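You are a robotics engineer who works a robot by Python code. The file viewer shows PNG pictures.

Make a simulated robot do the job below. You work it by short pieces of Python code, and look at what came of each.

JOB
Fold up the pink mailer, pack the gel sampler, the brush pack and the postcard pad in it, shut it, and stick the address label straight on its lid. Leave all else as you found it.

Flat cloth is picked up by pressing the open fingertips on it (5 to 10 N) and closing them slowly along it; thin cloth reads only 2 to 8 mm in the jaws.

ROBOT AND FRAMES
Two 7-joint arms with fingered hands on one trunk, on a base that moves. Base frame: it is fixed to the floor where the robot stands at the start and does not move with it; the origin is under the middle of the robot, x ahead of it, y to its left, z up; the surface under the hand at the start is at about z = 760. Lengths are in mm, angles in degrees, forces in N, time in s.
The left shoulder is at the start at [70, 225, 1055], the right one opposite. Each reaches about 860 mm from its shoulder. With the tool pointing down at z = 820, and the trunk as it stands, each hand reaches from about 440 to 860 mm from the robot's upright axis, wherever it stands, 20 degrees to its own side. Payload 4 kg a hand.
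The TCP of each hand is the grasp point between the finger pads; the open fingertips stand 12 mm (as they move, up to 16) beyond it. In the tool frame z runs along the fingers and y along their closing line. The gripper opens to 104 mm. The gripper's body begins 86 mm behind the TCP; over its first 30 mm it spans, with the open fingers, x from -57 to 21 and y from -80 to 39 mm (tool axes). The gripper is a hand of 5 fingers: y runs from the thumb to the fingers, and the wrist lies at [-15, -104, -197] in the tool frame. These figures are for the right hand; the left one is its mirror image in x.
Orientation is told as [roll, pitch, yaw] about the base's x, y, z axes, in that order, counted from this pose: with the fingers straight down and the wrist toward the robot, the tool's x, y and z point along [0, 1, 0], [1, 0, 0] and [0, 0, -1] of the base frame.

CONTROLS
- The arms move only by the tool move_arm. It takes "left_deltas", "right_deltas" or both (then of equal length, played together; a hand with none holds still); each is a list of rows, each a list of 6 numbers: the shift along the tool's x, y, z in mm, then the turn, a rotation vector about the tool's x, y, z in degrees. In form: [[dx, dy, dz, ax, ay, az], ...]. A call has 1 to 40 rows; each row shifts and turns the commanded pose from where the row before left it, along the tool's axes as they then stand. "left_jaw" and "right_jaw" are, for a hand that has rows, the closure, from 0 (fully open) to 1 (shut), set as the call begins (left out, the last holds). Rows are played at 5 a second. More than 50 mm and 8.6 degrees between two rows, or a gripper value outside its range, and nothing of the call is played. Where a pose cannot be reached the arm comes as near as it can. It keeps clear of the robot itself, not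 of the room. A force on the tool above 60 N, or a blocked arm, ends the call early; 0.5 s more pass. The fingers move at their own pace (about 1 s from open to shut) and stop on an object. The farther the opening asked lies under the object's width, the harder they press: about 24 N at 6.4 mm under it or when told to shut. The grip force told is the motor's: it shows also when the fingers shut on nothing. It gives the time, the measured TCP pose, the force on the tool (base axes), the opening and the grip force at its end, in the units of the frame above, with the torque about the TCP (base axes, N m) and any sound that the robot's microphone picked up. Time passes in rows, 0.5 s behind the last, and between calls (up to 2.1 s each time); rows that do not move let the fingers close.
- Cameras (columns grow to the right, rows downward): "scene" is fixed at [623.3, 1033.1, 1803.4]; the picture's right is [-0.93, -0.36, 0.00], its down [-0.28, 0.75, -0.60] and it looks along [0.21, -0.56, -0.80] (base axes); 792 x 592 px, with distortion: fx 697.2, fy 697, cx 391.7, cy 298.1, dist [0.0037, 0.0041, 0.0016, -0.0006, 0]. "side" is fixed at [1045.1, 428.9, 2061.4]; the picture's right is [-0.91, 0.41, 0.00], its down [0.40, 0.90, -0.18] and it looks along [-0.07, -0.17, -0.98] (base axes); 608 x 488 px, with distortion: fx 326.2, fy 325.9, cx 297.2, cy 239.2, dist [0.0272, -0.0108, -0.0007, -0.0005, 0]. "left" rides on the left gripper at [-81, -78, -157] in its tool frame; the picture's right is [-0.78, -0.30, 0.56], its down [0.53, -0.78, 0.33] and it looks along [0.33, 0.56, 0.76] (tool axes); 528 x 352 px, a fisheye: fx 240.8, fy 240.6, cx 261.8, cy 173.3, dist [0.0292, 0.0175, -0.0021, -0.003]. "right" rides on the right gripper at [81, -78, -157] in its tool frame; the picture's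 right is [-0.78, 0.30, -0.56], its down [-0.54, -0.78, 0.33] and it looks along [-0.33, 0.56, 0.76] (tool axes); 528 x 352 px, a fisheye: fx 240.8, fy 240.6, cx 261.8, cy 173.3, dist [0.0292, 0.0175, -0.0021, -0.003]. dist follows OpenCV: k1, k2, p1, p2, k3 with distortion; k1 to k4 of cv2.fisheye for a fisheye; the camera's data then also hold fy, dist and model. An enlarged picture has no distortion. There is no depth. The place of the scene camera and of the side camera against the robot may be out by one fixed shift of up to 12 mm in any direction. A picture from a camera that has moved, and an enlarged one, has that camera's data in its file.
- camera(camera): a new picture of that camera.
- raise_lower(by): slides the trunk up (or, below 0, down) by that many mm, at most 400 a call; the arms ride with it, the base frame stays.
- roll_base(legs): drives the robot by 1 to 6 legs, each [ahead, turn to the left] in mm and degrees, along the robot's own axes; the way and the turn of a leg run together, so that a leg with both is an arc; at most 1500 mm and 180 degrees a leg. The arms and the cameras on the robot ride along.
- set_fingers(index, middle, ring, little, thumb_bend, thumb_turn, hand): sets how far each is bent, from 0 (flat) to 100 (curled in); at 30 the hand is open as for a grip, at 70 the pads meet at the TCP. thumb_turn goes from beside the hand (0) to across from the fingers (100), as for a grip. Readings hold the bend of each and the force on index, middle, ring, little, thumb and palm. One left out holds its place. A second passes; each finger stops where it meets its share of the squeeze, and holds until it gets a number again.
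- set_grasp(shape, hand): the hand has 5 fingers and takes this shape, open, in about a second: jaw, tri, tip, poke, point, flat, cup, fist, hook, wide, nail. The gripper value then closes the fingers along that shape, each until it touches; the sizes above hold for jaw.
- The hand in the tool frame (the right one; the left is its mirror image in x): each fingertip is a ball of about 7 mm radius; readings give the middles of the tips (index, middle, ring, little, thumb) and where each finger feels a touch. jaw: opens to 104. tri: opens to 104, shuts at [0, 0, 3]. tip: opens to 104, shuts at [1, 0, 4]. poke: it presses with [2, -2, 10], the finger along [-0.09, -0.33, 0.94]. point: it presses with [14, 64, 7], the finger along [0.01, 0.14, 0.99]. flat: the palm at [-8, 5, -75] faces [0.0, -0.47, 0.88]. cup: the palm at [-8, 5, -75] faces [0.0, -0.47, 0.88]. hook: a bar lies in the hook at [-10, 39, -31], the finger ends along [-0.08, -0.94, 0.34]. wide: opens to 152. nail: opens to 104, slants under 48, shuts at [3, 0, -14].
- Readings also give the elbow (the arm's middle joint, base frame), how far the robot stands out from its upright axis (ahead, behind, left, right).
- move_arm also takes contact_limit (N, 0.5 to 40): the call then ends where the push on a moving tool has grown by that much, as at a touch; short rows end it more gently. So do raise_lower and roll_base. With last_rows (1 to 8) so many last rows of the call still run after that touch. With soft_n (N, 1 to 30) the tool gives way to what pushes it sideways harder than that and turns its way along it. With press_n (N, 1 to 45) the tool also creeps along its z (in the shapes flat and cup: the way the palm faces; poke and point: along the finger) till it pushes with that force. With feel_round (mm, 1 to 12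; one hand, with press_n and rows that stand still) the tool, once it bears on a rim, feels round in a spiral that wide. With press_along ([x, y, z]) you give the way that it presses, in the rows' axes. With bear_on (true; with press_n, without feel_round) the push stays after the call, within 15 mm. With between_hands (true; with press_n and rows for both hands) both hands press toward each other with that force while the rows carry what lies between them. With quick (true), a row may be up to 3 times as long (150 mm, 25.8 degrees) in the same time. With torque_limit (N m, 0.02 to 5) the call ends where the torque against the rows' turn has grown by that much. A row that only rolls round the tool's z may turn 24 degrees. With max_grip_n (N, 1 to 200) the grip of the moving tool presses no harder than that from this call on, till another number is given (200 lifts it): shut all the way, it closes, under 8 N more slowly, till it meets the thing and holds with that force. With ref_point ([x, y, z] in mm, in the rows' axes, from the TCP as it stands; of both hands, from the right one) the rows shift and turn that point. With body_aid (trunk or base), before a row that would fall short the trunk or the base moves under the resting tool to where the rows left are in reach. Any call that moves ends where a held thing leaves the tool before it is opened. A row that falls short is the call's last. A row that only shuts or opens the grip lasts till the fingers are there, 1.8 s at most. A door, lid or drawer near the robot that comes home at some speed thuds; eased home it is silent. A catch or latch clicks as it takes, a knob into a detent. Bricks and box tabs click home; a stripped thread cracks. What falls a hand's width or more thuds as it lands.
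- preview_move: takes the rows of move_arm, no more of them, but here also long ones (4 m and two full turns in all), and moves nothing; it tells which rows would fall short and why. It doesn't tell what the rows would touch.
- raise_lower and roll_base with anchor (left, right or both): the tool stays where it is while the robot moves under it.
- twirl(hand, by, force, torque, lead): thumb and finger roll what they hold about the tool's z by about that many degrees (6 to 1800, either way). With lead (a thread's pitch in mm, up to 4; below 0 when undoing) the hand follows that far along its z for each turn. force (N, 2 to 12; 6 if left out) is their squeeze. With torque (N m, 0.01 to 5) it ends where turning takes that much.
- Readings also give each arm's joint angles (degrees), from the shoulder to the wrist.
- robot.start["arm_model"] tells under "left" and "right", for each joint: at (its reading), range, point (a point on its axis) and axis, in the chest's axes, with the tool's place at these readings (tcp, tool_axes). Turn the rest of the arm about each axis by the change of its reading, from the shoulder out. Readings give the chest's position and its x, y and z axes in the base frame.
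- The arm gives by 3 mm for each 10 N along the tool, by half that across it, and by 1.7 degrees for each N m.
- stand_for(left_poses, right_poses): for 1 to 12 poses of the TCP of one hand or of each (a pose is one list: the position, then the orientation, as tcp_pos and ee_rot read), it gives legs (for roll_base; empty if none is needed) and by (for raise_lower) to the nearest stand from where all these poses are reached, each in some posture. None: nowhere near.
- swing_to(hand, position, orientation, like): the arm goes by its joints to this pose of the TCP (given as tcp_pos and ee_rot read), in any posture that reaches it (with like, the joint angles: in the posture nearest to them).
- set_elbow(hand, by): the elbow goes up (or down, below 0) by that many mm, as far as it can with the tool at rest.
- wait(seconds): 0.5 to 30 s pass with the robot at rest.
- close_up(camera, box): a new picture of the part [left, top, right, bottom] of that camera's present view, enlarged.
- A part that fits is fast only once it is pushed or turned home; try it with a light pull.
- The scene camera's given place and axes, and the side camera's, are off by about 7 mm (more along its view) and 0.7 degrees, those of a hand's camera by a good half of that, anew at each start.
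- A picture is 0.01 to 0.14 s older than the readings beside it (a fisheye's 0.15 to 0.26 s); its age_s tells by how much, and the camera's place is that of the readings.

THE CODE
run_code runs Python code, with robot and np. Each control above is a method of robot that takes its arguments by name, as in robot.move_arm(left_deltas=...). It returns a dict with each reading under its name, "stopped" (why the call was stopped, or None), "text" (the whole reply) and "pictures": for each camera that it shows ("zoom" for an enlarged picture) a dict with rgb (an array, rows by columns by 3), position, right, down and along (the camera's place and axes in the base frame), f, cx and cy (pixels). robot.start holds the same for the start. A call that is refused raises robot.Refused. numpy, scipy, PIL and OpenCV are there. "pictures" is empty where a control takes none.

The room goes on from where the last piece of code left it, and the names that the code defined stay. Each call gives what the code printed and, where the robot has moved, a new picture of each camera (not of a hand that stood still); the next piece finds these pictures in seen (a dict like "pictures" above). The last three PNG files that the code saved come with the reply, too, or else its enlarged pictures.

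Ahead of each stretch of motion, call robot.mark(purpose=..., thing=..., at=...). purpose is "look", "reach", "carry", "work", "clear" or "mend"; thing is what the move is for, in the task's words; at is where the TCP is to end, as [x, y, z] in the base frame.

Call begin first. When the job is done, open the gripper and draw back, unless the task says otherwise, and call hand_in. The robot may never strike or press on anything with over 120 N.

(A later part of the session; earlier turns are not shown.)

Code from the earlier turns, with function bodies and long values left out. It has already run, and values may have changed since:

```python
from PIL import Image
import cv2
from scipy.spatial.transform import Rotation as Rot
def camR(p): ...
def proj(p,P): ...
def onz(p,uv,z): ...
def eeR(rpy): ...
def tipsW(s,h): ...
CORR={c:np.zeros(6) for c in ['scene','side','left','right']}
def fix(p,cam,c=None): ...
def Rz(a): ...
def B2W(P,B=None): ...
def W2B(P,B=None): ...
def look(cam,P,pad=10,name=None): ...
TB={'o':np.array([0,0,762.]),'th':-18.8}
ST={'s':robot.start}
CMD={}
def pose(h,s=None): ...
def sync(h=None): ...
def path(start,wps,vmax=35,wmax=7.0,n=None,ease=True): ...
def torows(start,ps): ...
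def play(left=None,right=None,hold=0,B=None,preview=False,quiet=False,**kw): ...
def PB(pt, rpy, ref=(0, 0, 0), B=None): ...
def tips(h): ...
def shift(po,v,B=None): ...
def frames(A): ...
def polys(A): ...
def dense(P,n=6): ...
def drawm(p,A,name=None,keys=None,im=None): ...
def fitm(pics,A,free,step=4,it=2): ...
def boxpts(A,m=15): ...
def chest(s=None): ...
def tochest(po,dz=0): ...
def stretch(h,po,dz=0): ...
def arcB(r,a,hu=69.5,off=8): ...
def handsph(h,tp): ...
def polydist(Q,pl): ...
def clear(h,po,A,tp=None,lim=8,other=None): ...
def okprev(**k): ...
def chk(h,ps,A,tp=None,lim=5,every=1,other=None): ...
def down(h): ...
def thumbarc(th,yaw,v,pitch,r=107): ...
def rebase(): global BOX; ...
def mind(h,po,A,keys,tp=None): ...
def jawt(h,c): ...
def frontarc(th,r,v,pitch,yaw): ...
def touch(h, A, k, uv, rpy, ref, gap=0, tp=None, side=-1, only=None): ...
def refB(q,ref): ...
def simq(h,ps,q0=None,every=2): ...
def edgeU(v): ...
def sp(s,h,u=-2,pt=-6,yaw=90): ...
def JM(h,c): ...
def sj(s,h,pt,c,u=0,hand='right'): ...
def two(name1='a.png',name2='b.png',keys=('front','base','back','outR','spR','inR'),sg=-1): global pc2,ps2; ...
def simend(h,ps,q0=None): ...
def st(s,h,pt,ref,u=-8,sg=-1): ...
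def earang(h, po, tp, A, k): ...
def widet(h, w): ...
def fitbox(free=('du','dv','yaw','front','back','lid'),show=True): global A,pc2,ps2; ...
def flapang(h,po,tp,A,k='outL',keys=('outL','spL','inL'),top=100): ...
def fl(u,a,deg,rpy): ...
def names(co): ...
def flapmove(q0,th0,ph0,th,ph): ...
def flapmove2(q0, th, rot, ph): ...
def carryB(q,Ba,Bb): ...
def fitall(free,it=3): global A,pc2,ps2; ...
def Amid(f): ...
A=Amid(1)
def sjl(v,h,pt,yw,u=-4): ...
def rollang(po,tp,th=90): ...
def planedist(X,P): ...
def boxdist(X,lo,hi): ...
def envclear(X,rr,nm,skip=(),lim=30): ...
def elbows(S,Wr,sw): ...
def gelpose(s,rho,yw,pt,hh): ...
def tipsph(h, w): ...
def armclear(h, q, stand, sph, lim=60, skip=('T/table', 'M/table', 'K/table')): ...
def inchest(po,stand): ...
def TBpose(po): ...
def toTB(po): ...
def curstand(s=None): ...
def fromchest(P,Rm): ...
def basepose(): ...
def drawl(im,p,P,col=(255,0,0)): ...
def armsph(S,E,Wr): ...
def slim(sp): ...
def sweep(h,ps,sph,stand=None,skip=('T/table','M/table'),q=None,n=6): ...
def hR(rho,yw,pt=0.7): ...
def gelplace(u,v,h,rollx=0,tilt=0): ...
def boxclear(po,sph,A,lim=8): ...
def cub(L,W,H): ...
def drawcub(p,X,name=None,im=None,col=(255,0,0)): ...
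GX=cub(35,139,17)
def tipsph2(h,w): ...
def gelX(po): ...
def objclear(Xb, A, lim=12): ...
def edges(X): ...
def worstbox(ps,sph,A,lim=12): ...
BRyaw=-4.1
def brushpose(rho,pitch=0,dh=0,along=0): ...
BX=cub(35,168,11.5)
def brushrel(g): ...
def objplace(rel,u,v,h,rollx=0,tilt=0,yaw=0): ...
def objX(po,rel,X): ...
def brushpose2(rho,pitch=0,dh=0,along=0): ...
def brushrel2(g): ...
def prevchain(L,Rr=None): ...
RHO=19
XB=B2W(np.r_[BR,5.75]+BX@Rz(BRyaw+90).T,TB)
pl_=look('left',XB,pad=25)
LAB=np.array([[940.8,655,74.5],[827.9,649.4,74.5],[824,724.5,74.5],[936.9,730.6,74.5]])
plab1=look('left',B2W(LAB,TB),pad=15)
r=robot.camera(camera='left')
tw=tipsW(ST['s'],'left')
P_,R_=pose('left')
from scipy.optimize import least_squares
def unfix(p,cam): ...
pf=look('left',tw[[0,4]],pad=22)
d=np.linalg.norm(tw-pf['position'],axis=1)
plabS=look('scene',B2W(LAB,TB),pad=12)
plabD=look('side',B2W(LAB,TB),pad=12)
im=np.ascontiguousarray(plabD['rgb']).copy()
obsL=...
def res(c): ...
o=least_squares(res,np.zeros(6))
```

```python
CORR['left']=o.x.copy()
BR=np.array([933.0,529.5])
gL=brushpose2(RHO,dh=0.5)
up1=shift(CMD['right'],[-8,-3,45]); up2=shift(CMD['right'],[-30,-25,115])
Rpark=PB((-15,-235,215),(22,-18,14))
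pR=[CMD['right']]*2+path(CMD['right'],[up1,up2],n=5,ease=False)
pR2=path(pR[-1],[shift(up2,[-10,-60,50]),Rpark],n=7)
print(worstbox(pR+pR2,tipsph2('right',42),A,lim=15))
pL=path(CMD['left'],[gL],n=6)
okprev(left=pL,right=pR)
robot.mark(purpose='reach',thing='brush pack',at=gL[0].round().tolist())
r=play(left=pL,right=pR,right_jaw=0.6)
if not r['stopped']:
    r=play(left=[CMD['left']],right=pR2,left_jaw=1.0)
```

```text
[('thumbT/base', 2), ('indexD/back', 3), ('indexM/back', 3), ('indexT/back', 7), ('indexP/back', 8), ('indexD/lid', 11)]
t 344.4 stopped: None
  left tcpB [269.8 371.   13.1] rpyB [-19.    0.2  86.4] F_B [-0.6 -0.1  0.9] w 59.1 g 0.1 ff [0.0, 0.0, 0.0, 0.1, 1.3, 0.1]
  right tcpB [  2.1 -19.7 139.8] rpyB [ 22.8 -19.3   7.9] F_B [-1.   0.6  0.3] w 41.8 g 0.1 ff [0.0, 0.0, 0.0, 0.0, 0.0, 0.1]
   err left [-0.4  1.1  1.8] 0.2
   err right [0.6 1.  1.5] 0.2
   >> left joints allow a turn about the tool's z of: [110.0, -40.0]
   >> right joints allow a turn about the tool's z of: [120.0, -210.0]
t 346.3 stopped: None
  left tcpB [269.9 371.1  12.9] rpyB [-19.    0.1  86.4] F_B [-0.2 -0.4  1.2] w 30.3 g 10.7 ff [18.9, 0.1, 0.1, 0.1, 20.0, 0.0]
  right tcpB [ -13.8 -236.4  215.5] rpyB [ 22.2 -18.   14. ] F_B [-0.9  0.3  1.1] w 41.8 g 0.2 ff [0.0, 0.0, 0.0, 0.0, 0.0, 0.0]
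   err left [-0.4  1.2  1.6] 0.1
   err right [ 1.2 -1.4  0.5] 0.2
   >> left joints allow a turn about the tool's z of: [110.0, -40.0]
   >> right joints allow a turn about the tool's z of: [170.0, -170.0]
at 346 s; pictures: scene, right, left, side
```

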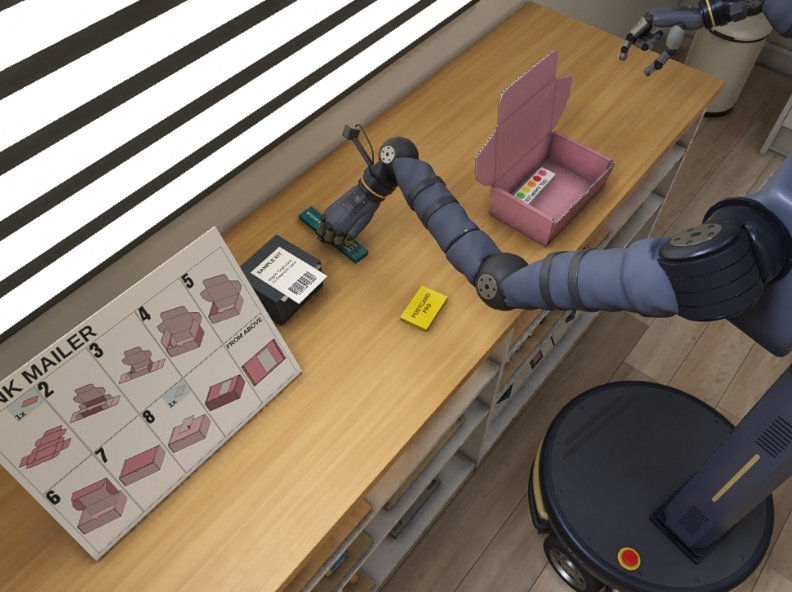

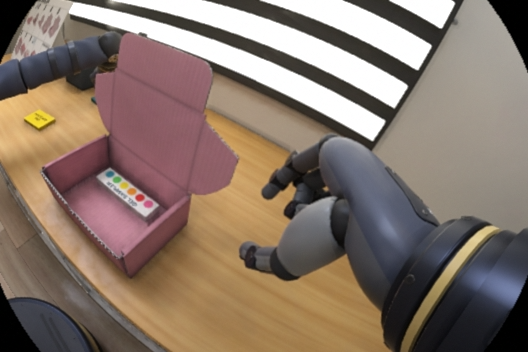

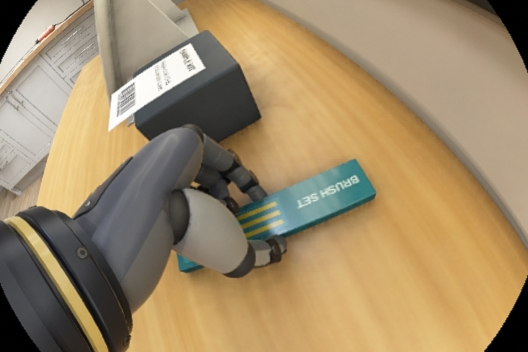

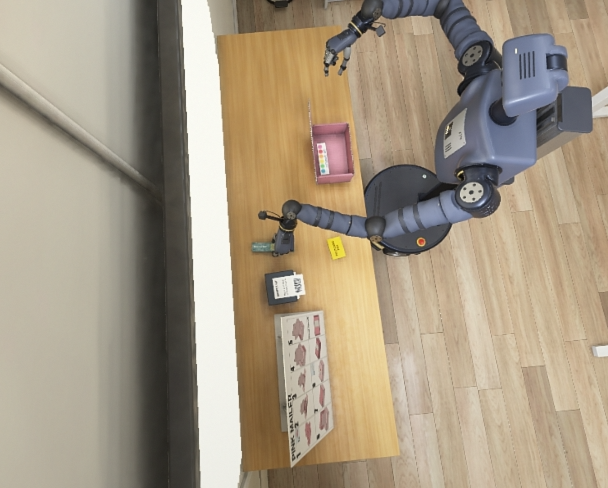

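```python
print(ST['s']['text'][:900])
XB=B2W(np.r_[BR,5.75]+BX@Rz(BRyaw+90).T,TB)
pl_=look('left',XB,pad=15); drawcub(pl_,XB,'z1.png')
PPb=B2W([[-80,-170,0],[-80,120,70],[90,170,270],[90,-170,270],[80,-120,0]])
pr_=look('right',PPb,pad=5); drawm(pr_,A,'z2.png')
pd_=look('side',B2W([[-80,-120,0],[-80,120,70],[80,120,70],[80,-120,70]]),pad=8); im=drawcub(pd_,B2W(np.array([37,11,10.5])+GX)); drawm(pd_,A,'z3.png',keys=('front','back','spL','spR','lid'),im=im)
```

```text
time: 346.3
left_tcp_pos: [1053.0, 202.2, 772.9]
left_ee_rot: [-19.0, 0.1, 67.0]
left_contact_force: [-0.3, -0.3, 1.2]
left_wrist_torque: [-0.02, 0.03, -0.02]
left_width: 30.3
left_grasp_force: 10.7
left_shape: tip
left_bend: [61.0, 95.0, 97.0, 99.0, 56.0, 100.0]
left_finger forces: [18.9, 0.1, 0.1, 0.1, 20.0, 0.0]
left_fingertips: [[-0.5, 19.2, 4.3], [7.5, -2.1, -51.7], [25.0, -7.3, -58.6], [36.1, -8.0, -65.5], [-0.7, -24.9, 2.2]]
left_touch: [[-1.2, 15.2, 3.9], -, -, -, [-1.4, -20.3, 3.3]]
left_joint angles: [47.0, 15.1, -18.1, 56.8, -16.5, -91.6, 106.3]
left_elbow: [690.5, 320.6, 918.4]
right_tcp_pos: [583.8, -276.7, 975.5]
right_ee_rot: [22.2, -18.0, -5.4]
right_contact_force: [-0.7, 0.6, 1.1]
right_wrist_torque: [0.02, -0.03, 0.01]
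right_width: 41.8
right_grasp_force: 0.2
right_shape: tip
right_bend: [53.0, 93.0, 95.0, 96.0, 53.0, 100.0]
right_finger forces: [0.0, 0.0, 0.0, 0.0, 0.0
at 346 s; pictures: z1.png, z2.png, z3.png
```

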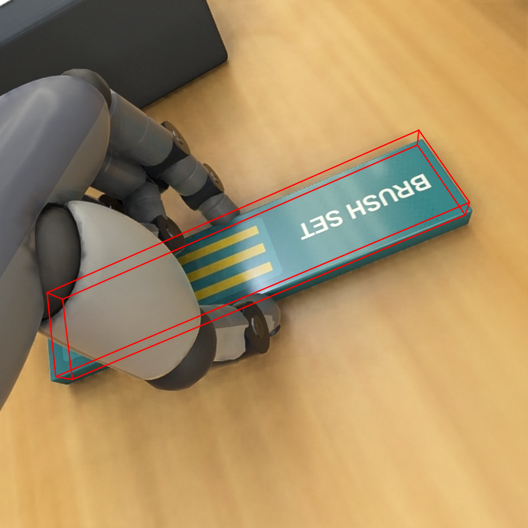

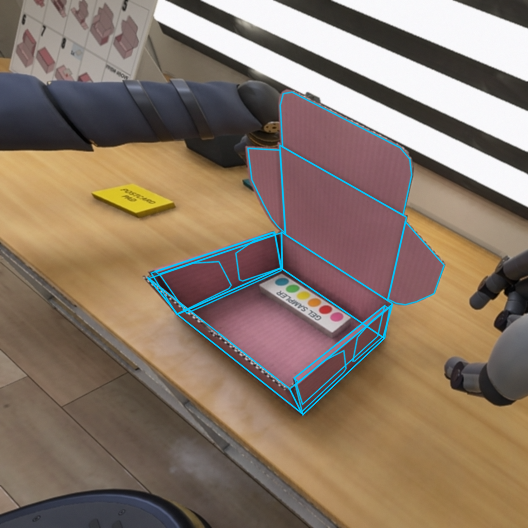

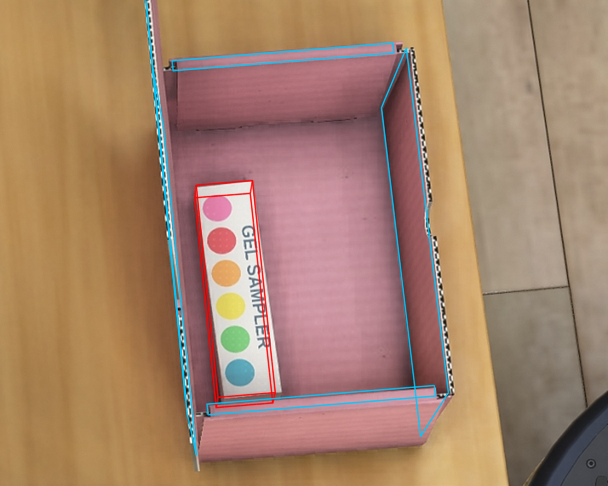

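```python
sync('left'); P_,R_=pose('left')
Ro=Rz(TB['th']+BRyaw+90); c=B2W(np.r_[BR,5.75],TB); c_t=(c-P_)@R_; c_t[1]=-2.8
BRel=(c_t,R_.T@Ro); print(BRel[0])
def gelclear(po,sph):
    C,rr,nm=sph; X=W2B(po[0]+C@po[1].T)-[34.5,8,10.7]; d=np.linalg.norm(np.maximum(np.abs(X)-[17.5,69.5,8.5],0),axis=1)-rr; i=d.argmin(); return nm[i],round(d[i],1)
for ub,rx,dh in((-23,3,4),(-24,4,4),(-25,5,4),(-25,5,2),(-22,0,4)):
    pl=objplace(BRel,ub,0,2.2+5.75+dh,rx); s=tipsph2('left',30); s=(s[0]+[0,-2,0],s[1],s[2]); s2=tipsph2('left',38)
    print(ub,rx,dh,boxclear(pl,s,A,lim=8),gelclear(pl,s),boxclear(pl,s2,A,lim=8),gelclear(pl,s2))
bL=objplace(BRel,-24,0,2.2+5.75+4,4)
wp=[objplace(BRel,245,362,70,0,0,80),objplace(BRel,70,300,135,0,0,42),objplace(BRel,-28,130,140,4,0,6),objplace(BRel,-24,8,105,4,0,0),objplace(BRel,-24,0,30,4)]
pL=path(CMD['left'],wp,vmax=38); pL+=path(pL[-1],[bL],n=3,ease=False)
print(len(pL),worstbox(pL,tipsph2('left',30),A,lim=25)); print([objclear(edges(objX(p,BRel,BX)),A,lim=25) for p in pL]); okprev(left=pL)
```

```text
[ 1.  -2.8  7.2]
-23 3 4 {'thenar/front': 3, 'thumbM/front': 4, 'indexT/base': 6, 'thumbT/base': 8} ('indexD', np.float64(1.4)) {'thenar/front': 3, 'thumbM/front': 4, 'indexT/base': 6} ('indexD', np.float64(-0.9))
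-24 4 4 {'thenar/front': 3, 'thumbM/front': 4, 'indexT/base': 6} ('indexD', np.float64(1.3)) {'thenar/front': 3, 'thumbM/front': 4, 'indexT/base': 5} ('indexD', np.float64(-0.2))
-25 5 4 {'thenar/front': 3, 'thumbM/front': 4, 'indexT/base': 5} ('indexD', np.float64(1.4)) {'thenar/front': 3, 'thumbM/front': 4, 'indexT/base': 5} ('indexD', np.float64(-0.8))
-25 5 2 {'thenar/front': 2, 'indexT/base': 3, 'thumbM/front': 3, 'thumbT/base': 7} ('indexD', np.float64(0.2)) {'indexT/base': 3, 'thenar/front': 3, 'thumbM/front': 4, 'thumbT/base': 7} ('indexD', np.float64(-2.7))
-22 0 4 {'thenar/front': 1, 'thumbM/front': 2, 'indexT/base': 7, 'thumbT/base': 7} ('indexD', np.float64(2.8)) {'thenar/front': 1, 'thumbM/front': 2, 'indexT/base': 7, 'thumbT/base': 7} ('indexD', np.float64(-0.5))
23 [('thenar/front', 5), ('thumbM/front', 6), ('indexT/base', 6), ('thumbT/base', 8), ('indexD/base', 11), ('thumbD/front', 12)]
[{}, {}, {}, {}, {}, {}, {}, {}, {}, {}, {}, {}, {}, {}, {}, {}, {}, {'feL': 21.8, 'outL': 24.1, 'spL': 17.6, 'inL': 17.6, 'spR': 23.0, 'inR': 22.9}, {'feL': 24.0, 'inL': 19.4, 'inR': 19.4}, {'base': 20.8, 'feL': 24.3, 'inL': 19.4, 'feR': 24.8, 'inR': 18.5}, {'base': 14.8, 'feL': 24.3, 'inL': 19.3, 'feR': 24.8, 'inR': 18.3}, {'base': 8.8, 'feL': 24.3, 'inL': 19.2, 'feR': 24.8, 'inR': 18.1}, {'base': 2.8, 'feL': 24.3, 'inL': 19.1, 'feR': 24.8, 'inR': 17.9}]
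at 346 s; pictures: scene, side
```

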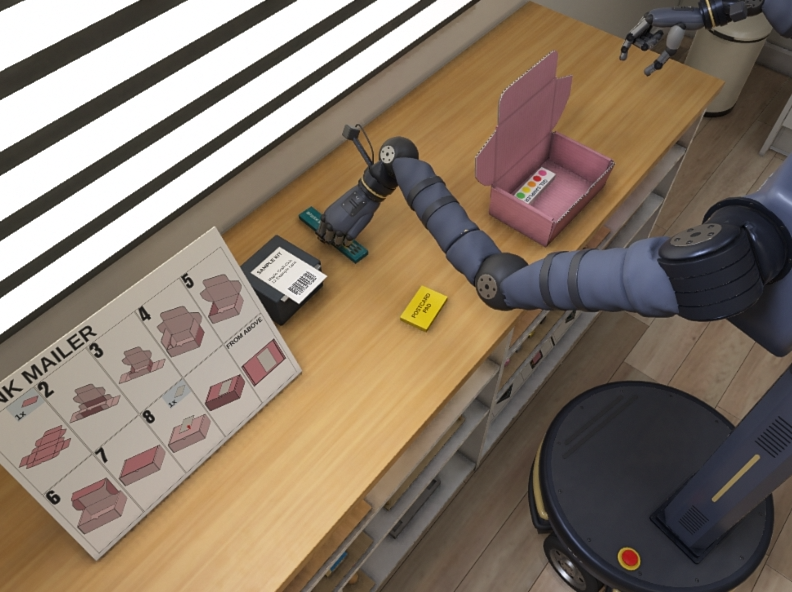

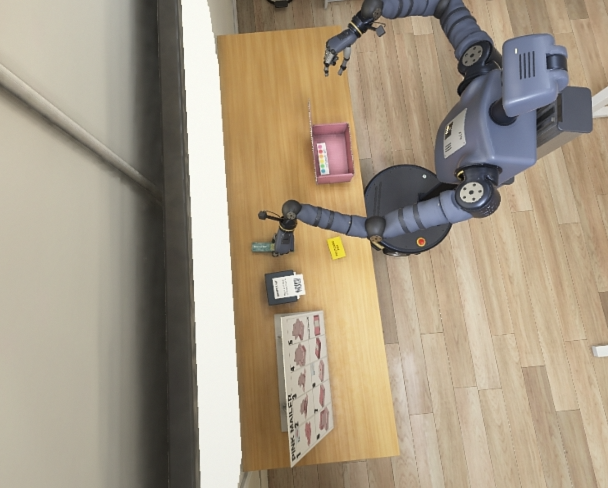

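```python
pL=path(CMD['left'],wp[:3]+[objplace(BRel,-24,3,105,4,0,0)],vmax=38)
okprev(left=pL)
robot.mark(purpose='carry',thing='brush pack',at=bL[0].round().tolist())
r=play(left=pL)
P_,R_=pose('left'); XB=P_+(BRel[0]+BX@BRel[1].T)@R_.T
for c,n in(('left','z1.png'),('right','z2.png'),('side','z3.png')):
    p=look(c,np.vstack([XB,B2W([[-70,-110,0],[-70,110,70],[70,110,70],[70,-110,70]])]),pad=10); im=drawcub(p,XB); drawm(p,A,n,im=im,keys=('front','back','spL','spR'))
```

```text
t 350.5 stopped: None
  left tcpB [-19.5   0.5 109.9] rpyB [-18.9   4.1  -0.1] F_B [-0.1  0.1 -0.4] w 29.9 g 10.7 ff [9.7, 0.1, 0.1, 0.1, 9.7, 0.0]
   err left [ 1.2 -3.9 -2. ] 0.1
   >> left joints allow a turn about the tool's z of: [250.0, -80.0]
at 350 s; pictures: scene, left, side, z1.png, z2.png, z3.png
```

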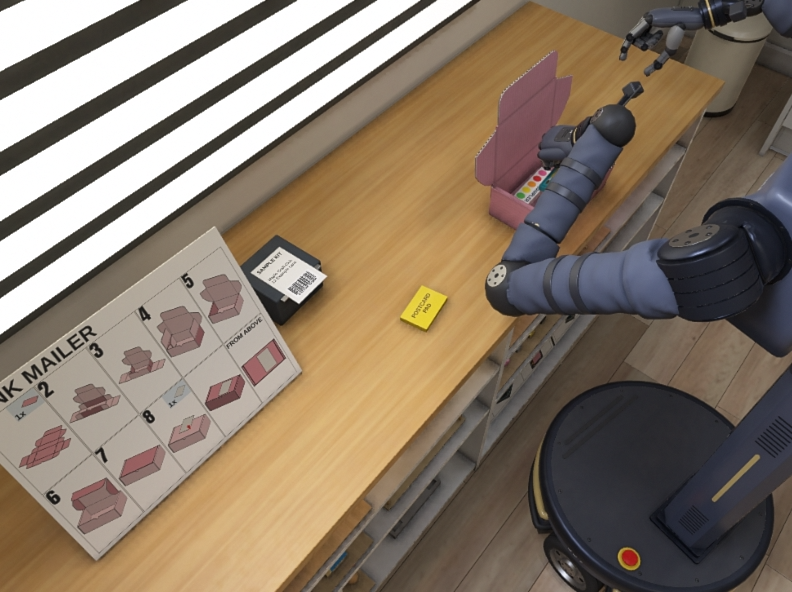

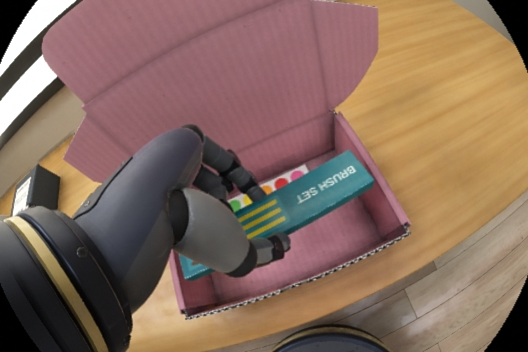

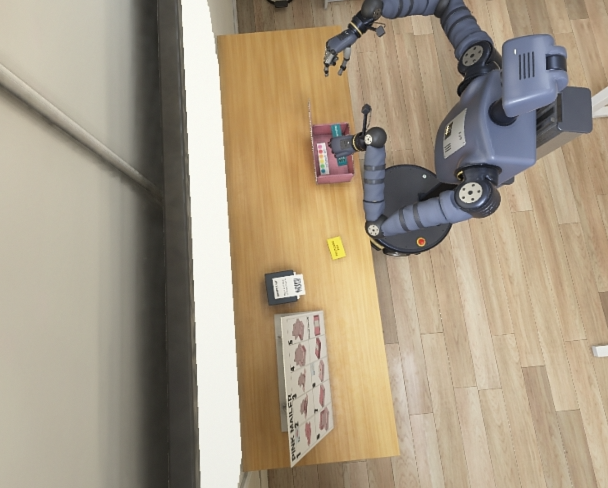

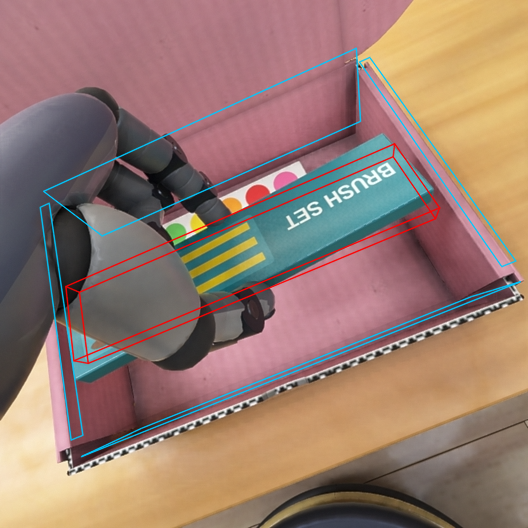

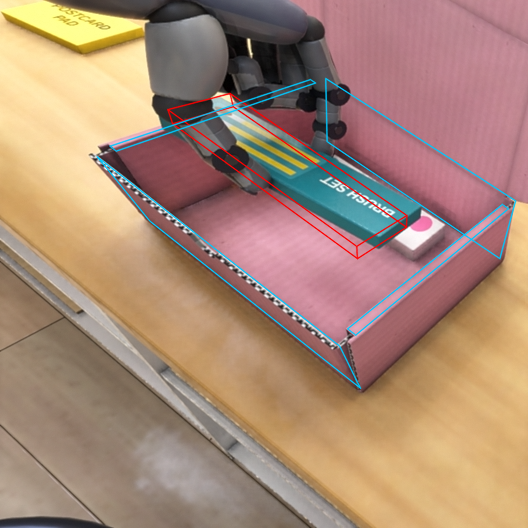

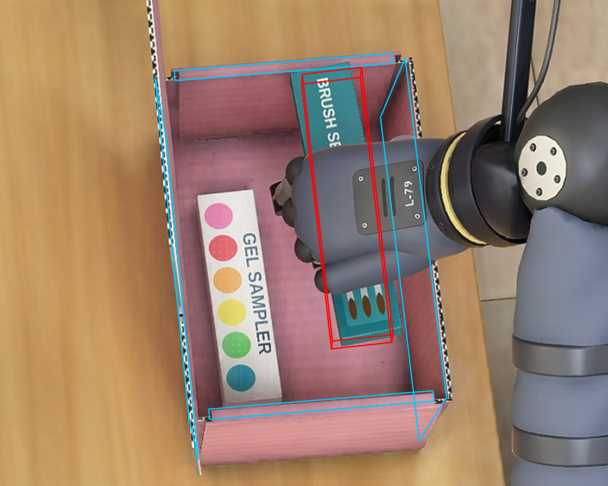

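```python
CORR['left']=np.array([0.6,-0.3,4.0,0.5,0.0,-0.45])
bL=objplace(BRel,-24.5,4,2.2+5.75+5,4,1.5,-3.5)
pL=path(CMD['left'],[shift(bL,[0,0,40]),bL],n=7)
print(worstbox(pL,tipsph2('left',30),A,lim=10))
r=play(left=pL)
P_,R_=pose('left'); XB=P_+(BRel[0]+BX@BRel[1].T)@R_.T
for c,n in(('left','z1.png'),('right','z2.png')):
    p=look(c,B2W([[-70,-110,0],[-70,110,70],[70,110,70],[70,-110,70]]),pad=10,name=n)
```

```text
[('thenar/front', 5), ('thumbM/front', 6), ('indexT/base', 7), ('thumbT/base', 9)]
t 352.4 stopped: None
  left tcpB [-19.1   2.2  19.2] rpyB [-17.6   3.8  -3.4] F_B [-0.3  0.2 -0.4] w 30.9 g 10.9 ff [9.7, 0.0, 0.1, 0.0, 9.7, 0.1]
   err left [ 2.1 -2.9 -0.7] 0.4
   >> left joints allow a turn about the tool's z of: [240.0, -40.0]
at 352 s; pictures: scene, left, side, z1.png, z2.png
```

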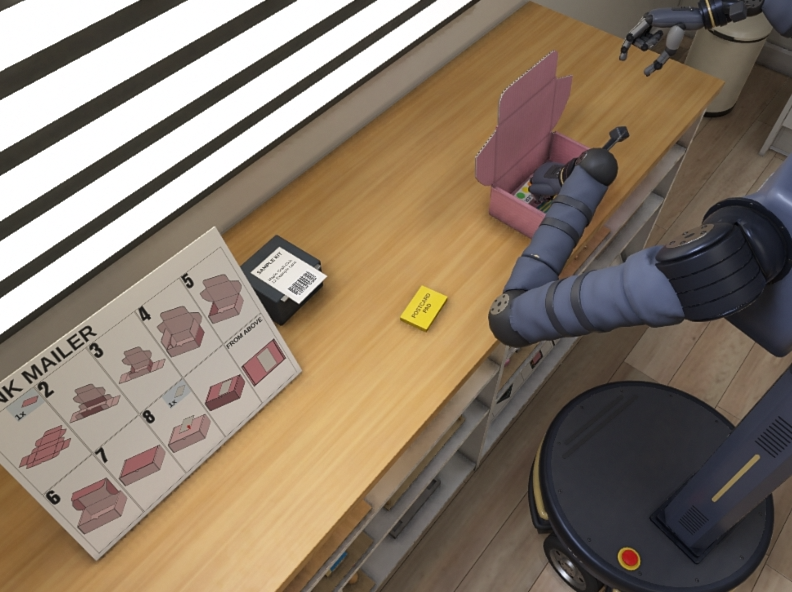

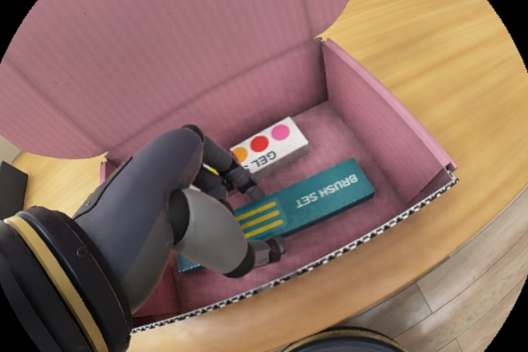

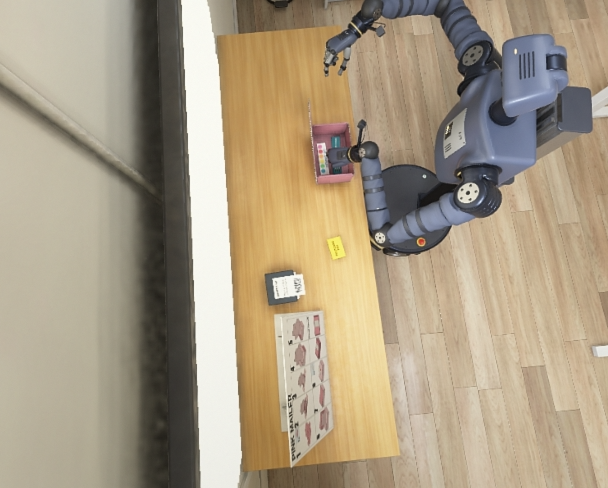

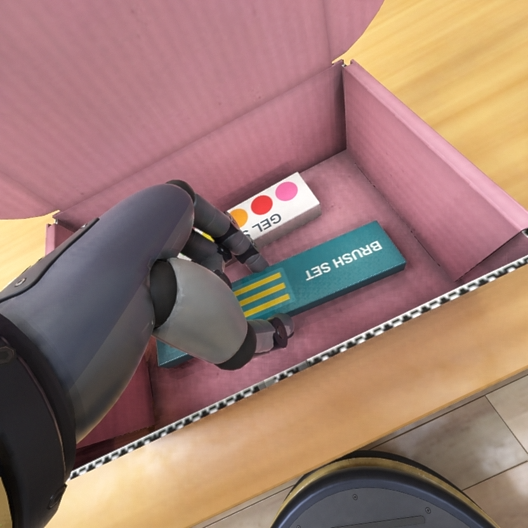

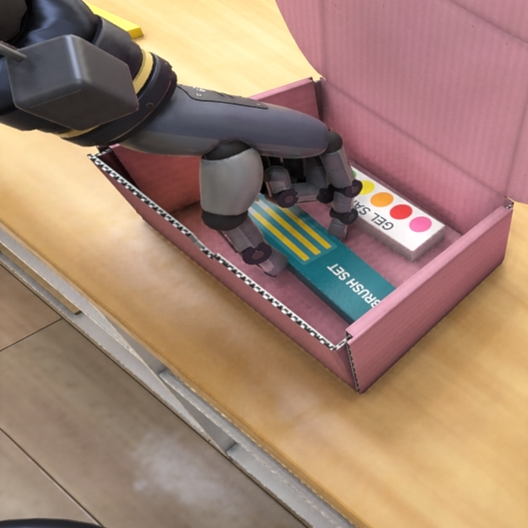

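```python
PD=np.array([681.,553.]); PDyaw=10
PX=cub(54,84,11)
XP=B2W(np.r_[PD,5.5]+PX@Rz(PDyaw).T,TB)
pp1=look('side',XP,pad=10); drawcub(pp1,XP,'z1.png'); pp2=look('scene',XP,pad=12); drawcub(pp2,XP,'z2.png'); pp3=look('right',XP,pad=10); drawcub(pp3,XP,'z3.png')
```

```text
at 352 s; pictures: z1.png, z2.png, z3.png
```

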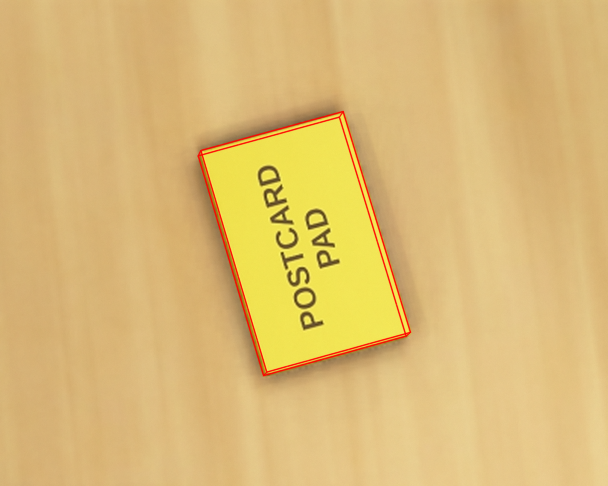

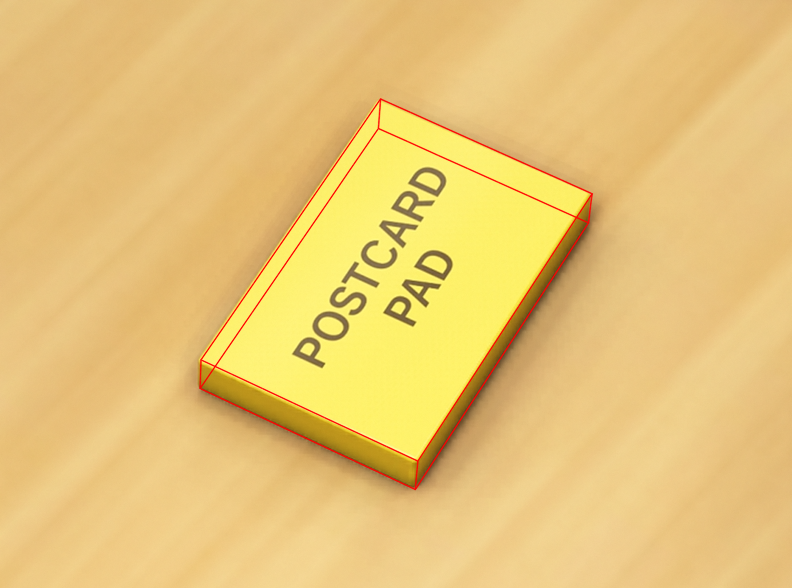

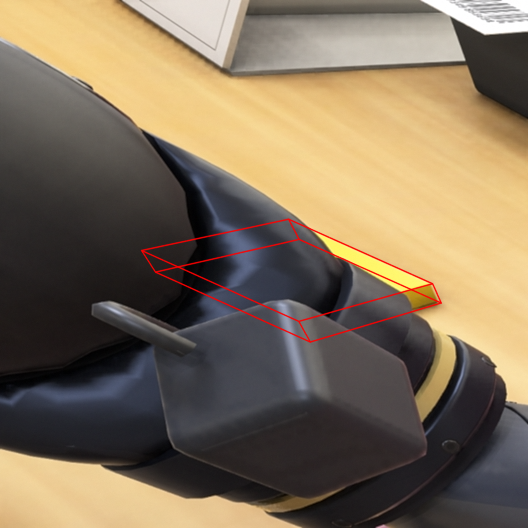

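```python
def padpose(dh=0,roll=-12):
    Rb=Rz(PDyaw)@Rot.from_euler('x',roll,degrees=True).as_matrix()@eeR([0,0,0])
    return PB(np.r_[PD,8.3+dh],Rb,(0,0,3),TB)
c0=shift(CMD['left'],[-0.5,0,-2])
p1=[c0,c0]+path(c0,[shift(c0,[0,0,45]),shift(c0,[-3,15,105])],n=4,ease=False)
gP=padpose()
p2=path(p1[-1],[shift(c0,[-15,130,125]),padpose(75),padpose(25)],vmax=40); p2+=path(p2[-1],[gP],n=3,ease=False)
print(worstbox(p1,tipsph2('left',38),A,lim=10),worstbox(p2,tipsph2('left',76),A,lim=25),len(p2))
ok,w,q,pts=sweep('left',p1+p2,slim(tipsph2('left',76))); print(ok,w,np.round(q)); okprev(left=p1+p2)
robot.mark(purpose='clear',thing='brush pack',at=p1[-1][0].round().tolist())
r=play(left=p1,left_jaw=0.63)
if not r['stopped']:
    robot.mark(purpose='reach',thing='postcard pad',at=gP[0].round().tolist())
    r=play(left=p2,left_jaw=0.27)
```

```text
[('thenar/front', 3), ('indexT/base', 4), ('thumbM/front', 4), ('thumbT/base', 8), ('thumbD/front', 8)] [] 16
True [('indexD/table', 10), ('thumbD/table', 12), ('ringK/table', 22), ('middleK/table', 22), ('littleK/table', 30), ('indexP/table', 41)] [-16.  73.  -8. 125.  31. -55.  74.]
t 354.1 stopped: None
  left tcpB [-23.5  15.8 123. ] rpyB [-17.2   4.1  -3.3] F_B [-0.3 -0.2  0.1] w 39.5 g 0.0 ff [0.0, 0.0, 0.0, 0.1, 0.1, 0.1]
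   err left [ 1.1 -4.3  0.1] 0.4
   >> left joints allow a turn about the tool's z of: [250.0, -80.0]
Traceback (most recent call last):
  File "code197", line 14, in <module>
    r=play(left=p2,left_jaw=0.27)
  File "code15", line 28, in play
    r=robot.move_arm(**a,**kw); ST['s']=r
Refused: row 7 steps farther than a row can; nothing moved
at 354 s; pictures: scene, left, side
```

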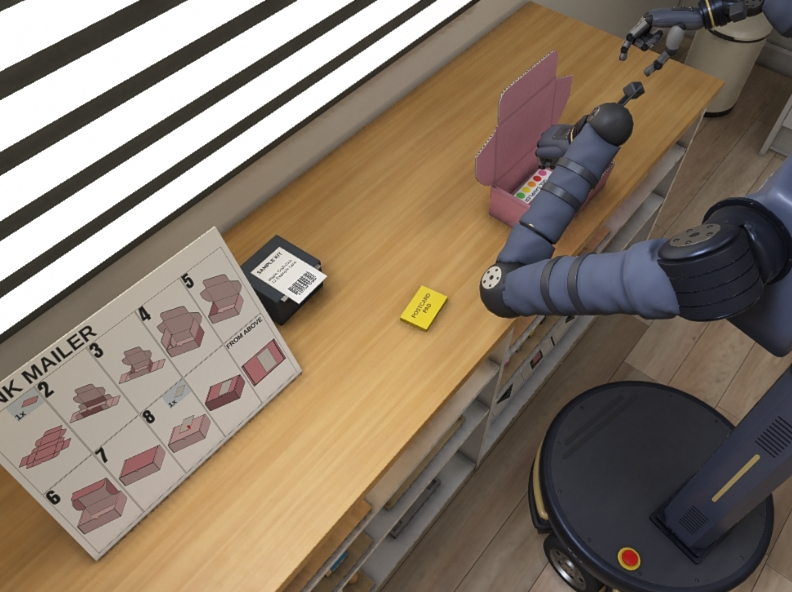

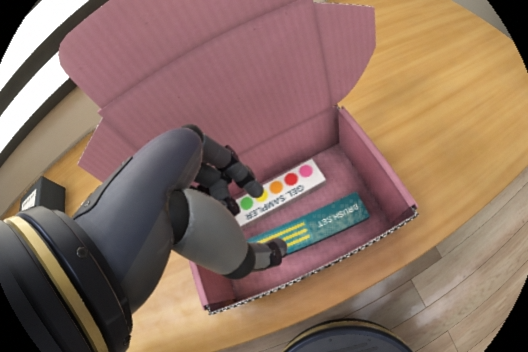

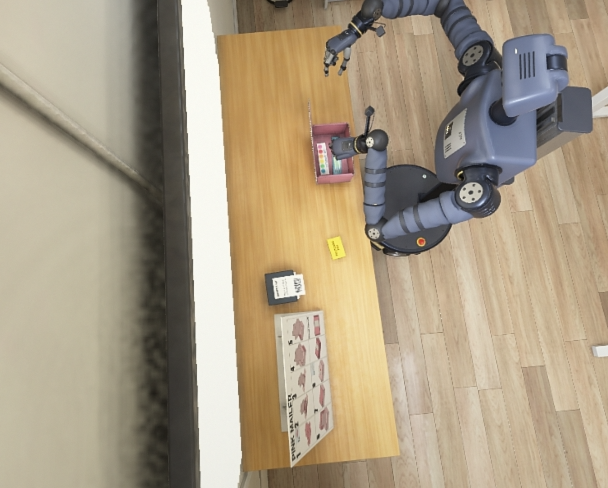

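```python
p2=path(CMD['left'],[shift(c0,[-15,130,125]),padpose(75),padpose(25)],vmax=33); p2+=path(p2[-1],[gP],n=3,ease=False)
print(max(np.linalg.norm(np.array(x[:3])) for x in torows(CMD['left'],p2)))
r=play(left=p2,left_jaw=0.27)
p=look('left',XP,pad=25); drawcub(p,XP,'z1.png')
pd_=look('side',B2W([[-80,-120,0],[-80,120,70],[80,120,70],[80,-120,70]]),pad=8); im=drawcub(pd_,B2W(np.array([35,8,10.7])+GX)); im=drawcub(pd_,B2W(np.array([-23,0,8])+BX),im=im); drawm(pd_,A,'z3.png',keys=('front','back','spL','spR','lid'),im=im)
```

```text
40.03272020901169
t 358.2 stopped: None
  left tcpB [ 19.3 390.4  11.4] rpyB [-12.    0.1  10.8] F_B [-0.5  0.5  1.5] w 75.3 g 0.1 ff [0.0, 0.1, 0.0, 0.0, 2.4, 0.0]
   err left [ 0.5 -0.9  0.2] 0.2
   >> left joints allow a turn about the tool's z of: [30.0, -110.0]
at 358 s; pictures: scene, left, side, z1.png, z3.png
```

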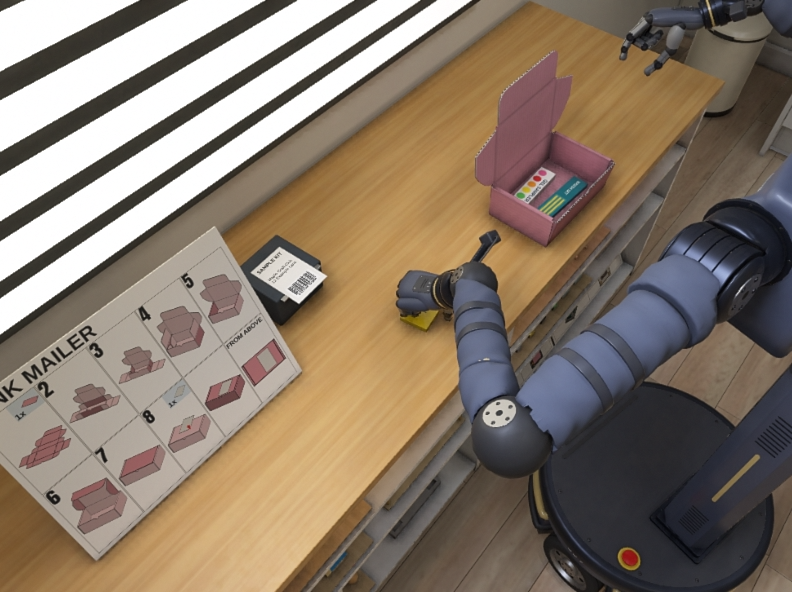

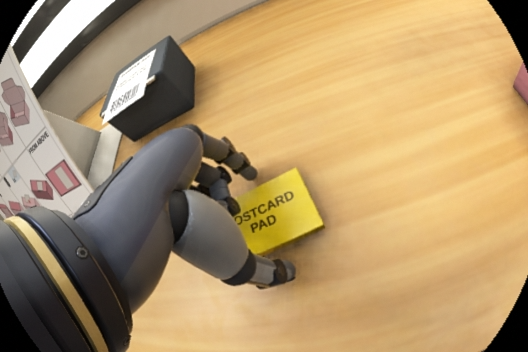

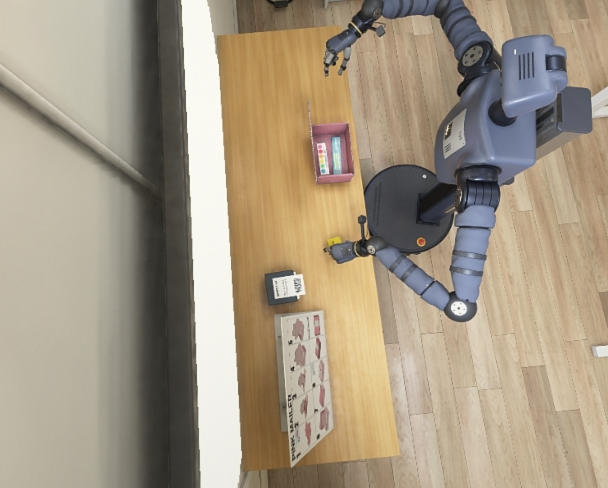

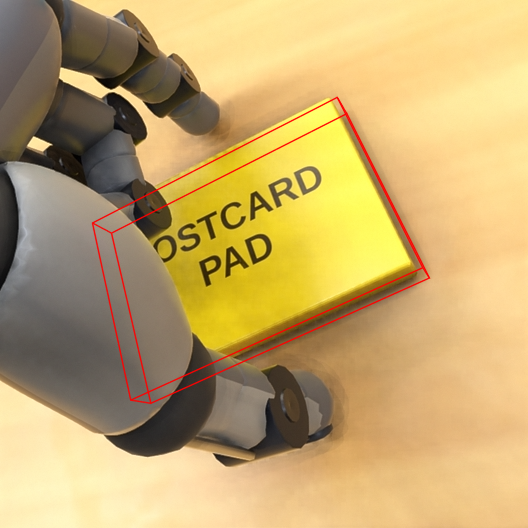

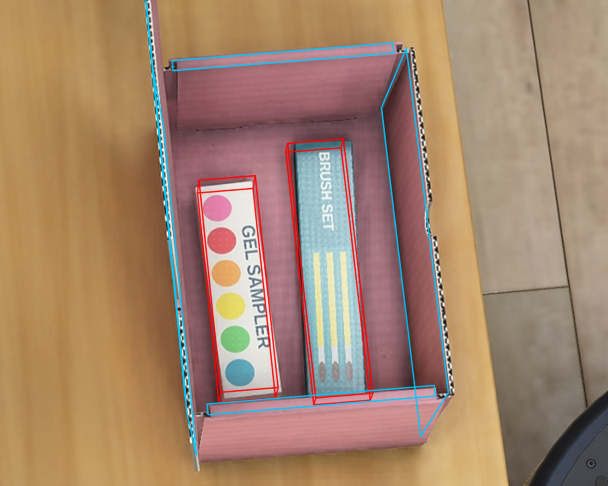

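```python
g1=shift(CMD['left'],[0,0,1.3])
r=play(left=[g1,g1,g1],left_jaw=1.0)
print(r['left_fingertips'],r['left_touch'])
P_,R_=pose('left'); t_=tips('left'); c_t=(B2W(np.r_[PD,5.5],TB)-P_)@R_; print(c_t); c_t[1]=(t_[0,1]+t_[4,1])/2
PRel=(c_t,R_.T@Rz(TB['th']+PDyaw))
pP=objplace(PRel,3,-2,17.3+5.5+2.5,-6)
wp=[shift(g1,[-3,-10,50]),objplace(PRel,-15,200,125,-2,0,5),objplace(PRel,-8,50,125,-5),objplace(PRel,2,0,75,-6)]
pL=path(g1,wp,vmax=33); print(len(pL),worstbox(pL+[pP],tipsph2('left',52),A,lim=25),worstbox([pP],tipsph2('left',62),A,lim=25),gelclear(pP,tipsph2('left',60))); print([objclear(edges(objX(p,PRel,PX)),A,lim=25) for p in pL])
if not r['stopped'] and 46<r['left_width']<57 and min(r['left_finger forces'][0],r['left_finger forces'][4])>5:
    okprev(left=pL); robot.mark(purpose='carry',thing='postcard pad',at=pP[0].round().tolist()); r=play(left=pL)
    P_,R_=pose('left'); XP2=P_+(PRel[0]+PX@PRel[1].T)@R_.T
    for c,n in(('left','z1.png'),('right','z2.png')):
        p=look(c,np.vstack([XP2,B2W([[-70,-110,0],[-70,110,70],[70,110,70],[70,-110,70]])]),pad=10); drawcub(p,XP2,n)
```

```text
t 359.3 stopped: None
  left tcpB [ 19.  390.3  11.8] rpyB [-12.    0.2  10.8] F_B [ 0.5 -0.2  2.5] w 53.7 g 0.1 ff [0.7, 0.1, 0.0, 0.0, 2.3, 0.1]
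   left_mean force [-0.63, -0.01, 1.58]
   right_mean force [-0.18, 0.15, -0.16]
   err left [ 0.1 -1.1 -0.7] 0.3
   >> left joints allow a turn about the tool's z of: [30.0, -110.0]
[[0.7, 30.3, 3.5], [9.8, -3.9, -46.8], [25.4, -7.3, -55.3], [36.1, -7.5, -62.1], [0.3, -37.9, 2.3]] [[0.2, 23.5, 3.9], None, None, None, [4.5, -37.7, 9.9]]
[1.8 0.1 6.1]
17 [('thumbT/base', 16), ('thenar/front', 19), ('thumbM/front', 20), ('indexD/back', 21), ('indexM/back', 21)] [('thumbT/base', 16), ('thenar/front', 17), ('thumbM/front', 18), ('indexD/back', 18), ('indexM/back', 18)] ('indexT', np.float64(7.2))
[{}, {}, {}, {}, {}, {}, {}, {}, {}, {}, {}, {}, {}, {}, {}, {}, {}]
at 359 s; pictures: scene, left, side
```

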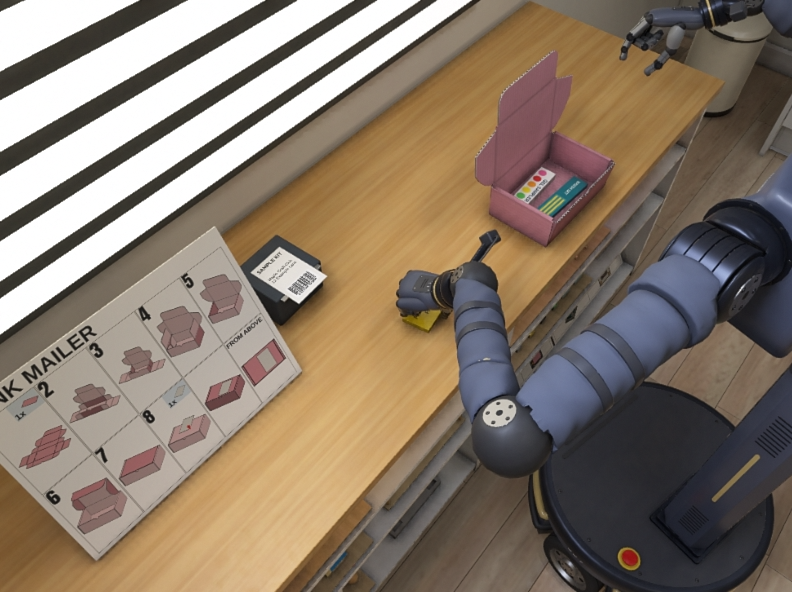

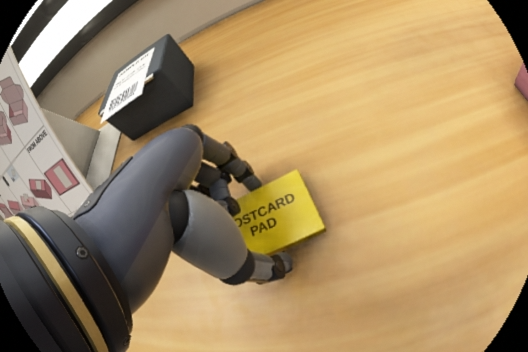

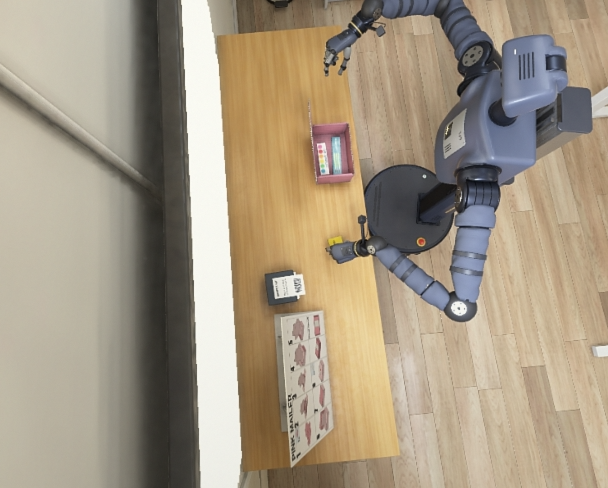

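```python
g1=shift(CMD['left'],[0,0,0.8])
r=play(left=[g1,g1],left_jaw=1.0,max_grip_n=12)
print(r['left_fingertips'],r['left_touch'])
P_,R_=pose('left'); t_=tips('left'); c_t=(B2W(np.r_[PD,5.5],TB)-P_)@R_; c_t[1]=(t_[0,1]+t_[4,1])/2
PRel=(c_t,R_.T@Rz(TB['th']+PDyaw))
pP=objplace(PRel,3,-2,17.3+5.5+2.5,-6)
wp=[shift(g1,[-3,-10,50]),objplace(PRel,-15,200,125,-2,0,5),objplace(PRel,-8,50,125,-5),objplace(PRel,2,0,75,-6)]
pL=path(g1,wp,vmax=33)
if not r['stopped'] and 46<r['left_width']<57 and min(r['left_finger forces'][0],r['left_finger forces'][4])>5:
    okprev(left=pL); robot.mark(purpose='carry',thing='postcard pad',at=pP[0].round().tolist()); r=play(left=pL)
    P_,R_=pose('left'); XP2=P_+(PRel[0]+PX@PRel[1].T)@R_.T
    for c,n in(('left','z1.png'),('right','z2.png')):
        p=look(c,np.vstack([XP2,B2W([[-70,-110,0],[-70,110,70],[70,110,70],[70,-110,70]])]),pad=10); drawcub(p,XP2,n)
```

```text
t 360.2 stopped: None
  left tcpB [ 19.6 389.3  12.4] rpyB [-12.    0.1  10.8] F_B [-0.4  0.2  0.2] w 47.9 g 12.2 ff [13.5, 0.1, 0.0, 0.1, 13.9, 0.1]
   err left [ 0.8 -2.1 -0.9] 0.2
   >> left joints allow a turn about the tool's z of: [30.0, -110.0]
[[-0.3, 28.1, 4.1], [9.5, -4.8, -54.1], [24.8, -7.0, -60.8], [34.8, -6.9, -66.9], [0.6, -35.6, 3.0]] [[1.2, 23.8, 3.8], None, None, None, [0.4, -31.4, 4.3]]
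t 364.1 stopped: None
  left tcpB [ 4.7 -3.9 79.3] rpyB [-11.9  -5.9   0.3] F_B [ 0.4 -0.2 -0.7] w 47.5 g 12.0 ff [11.7, 0.0, 0.0, 0.0, 11.7, 0.1]
   err left [-0.3 -2.3 -3. ] 0.2
   >> left joints allow a turn about the tool's z of: [260.0, -20.0]
at 364 s; pictures: scene, left, side, z1.png, z2.png
```

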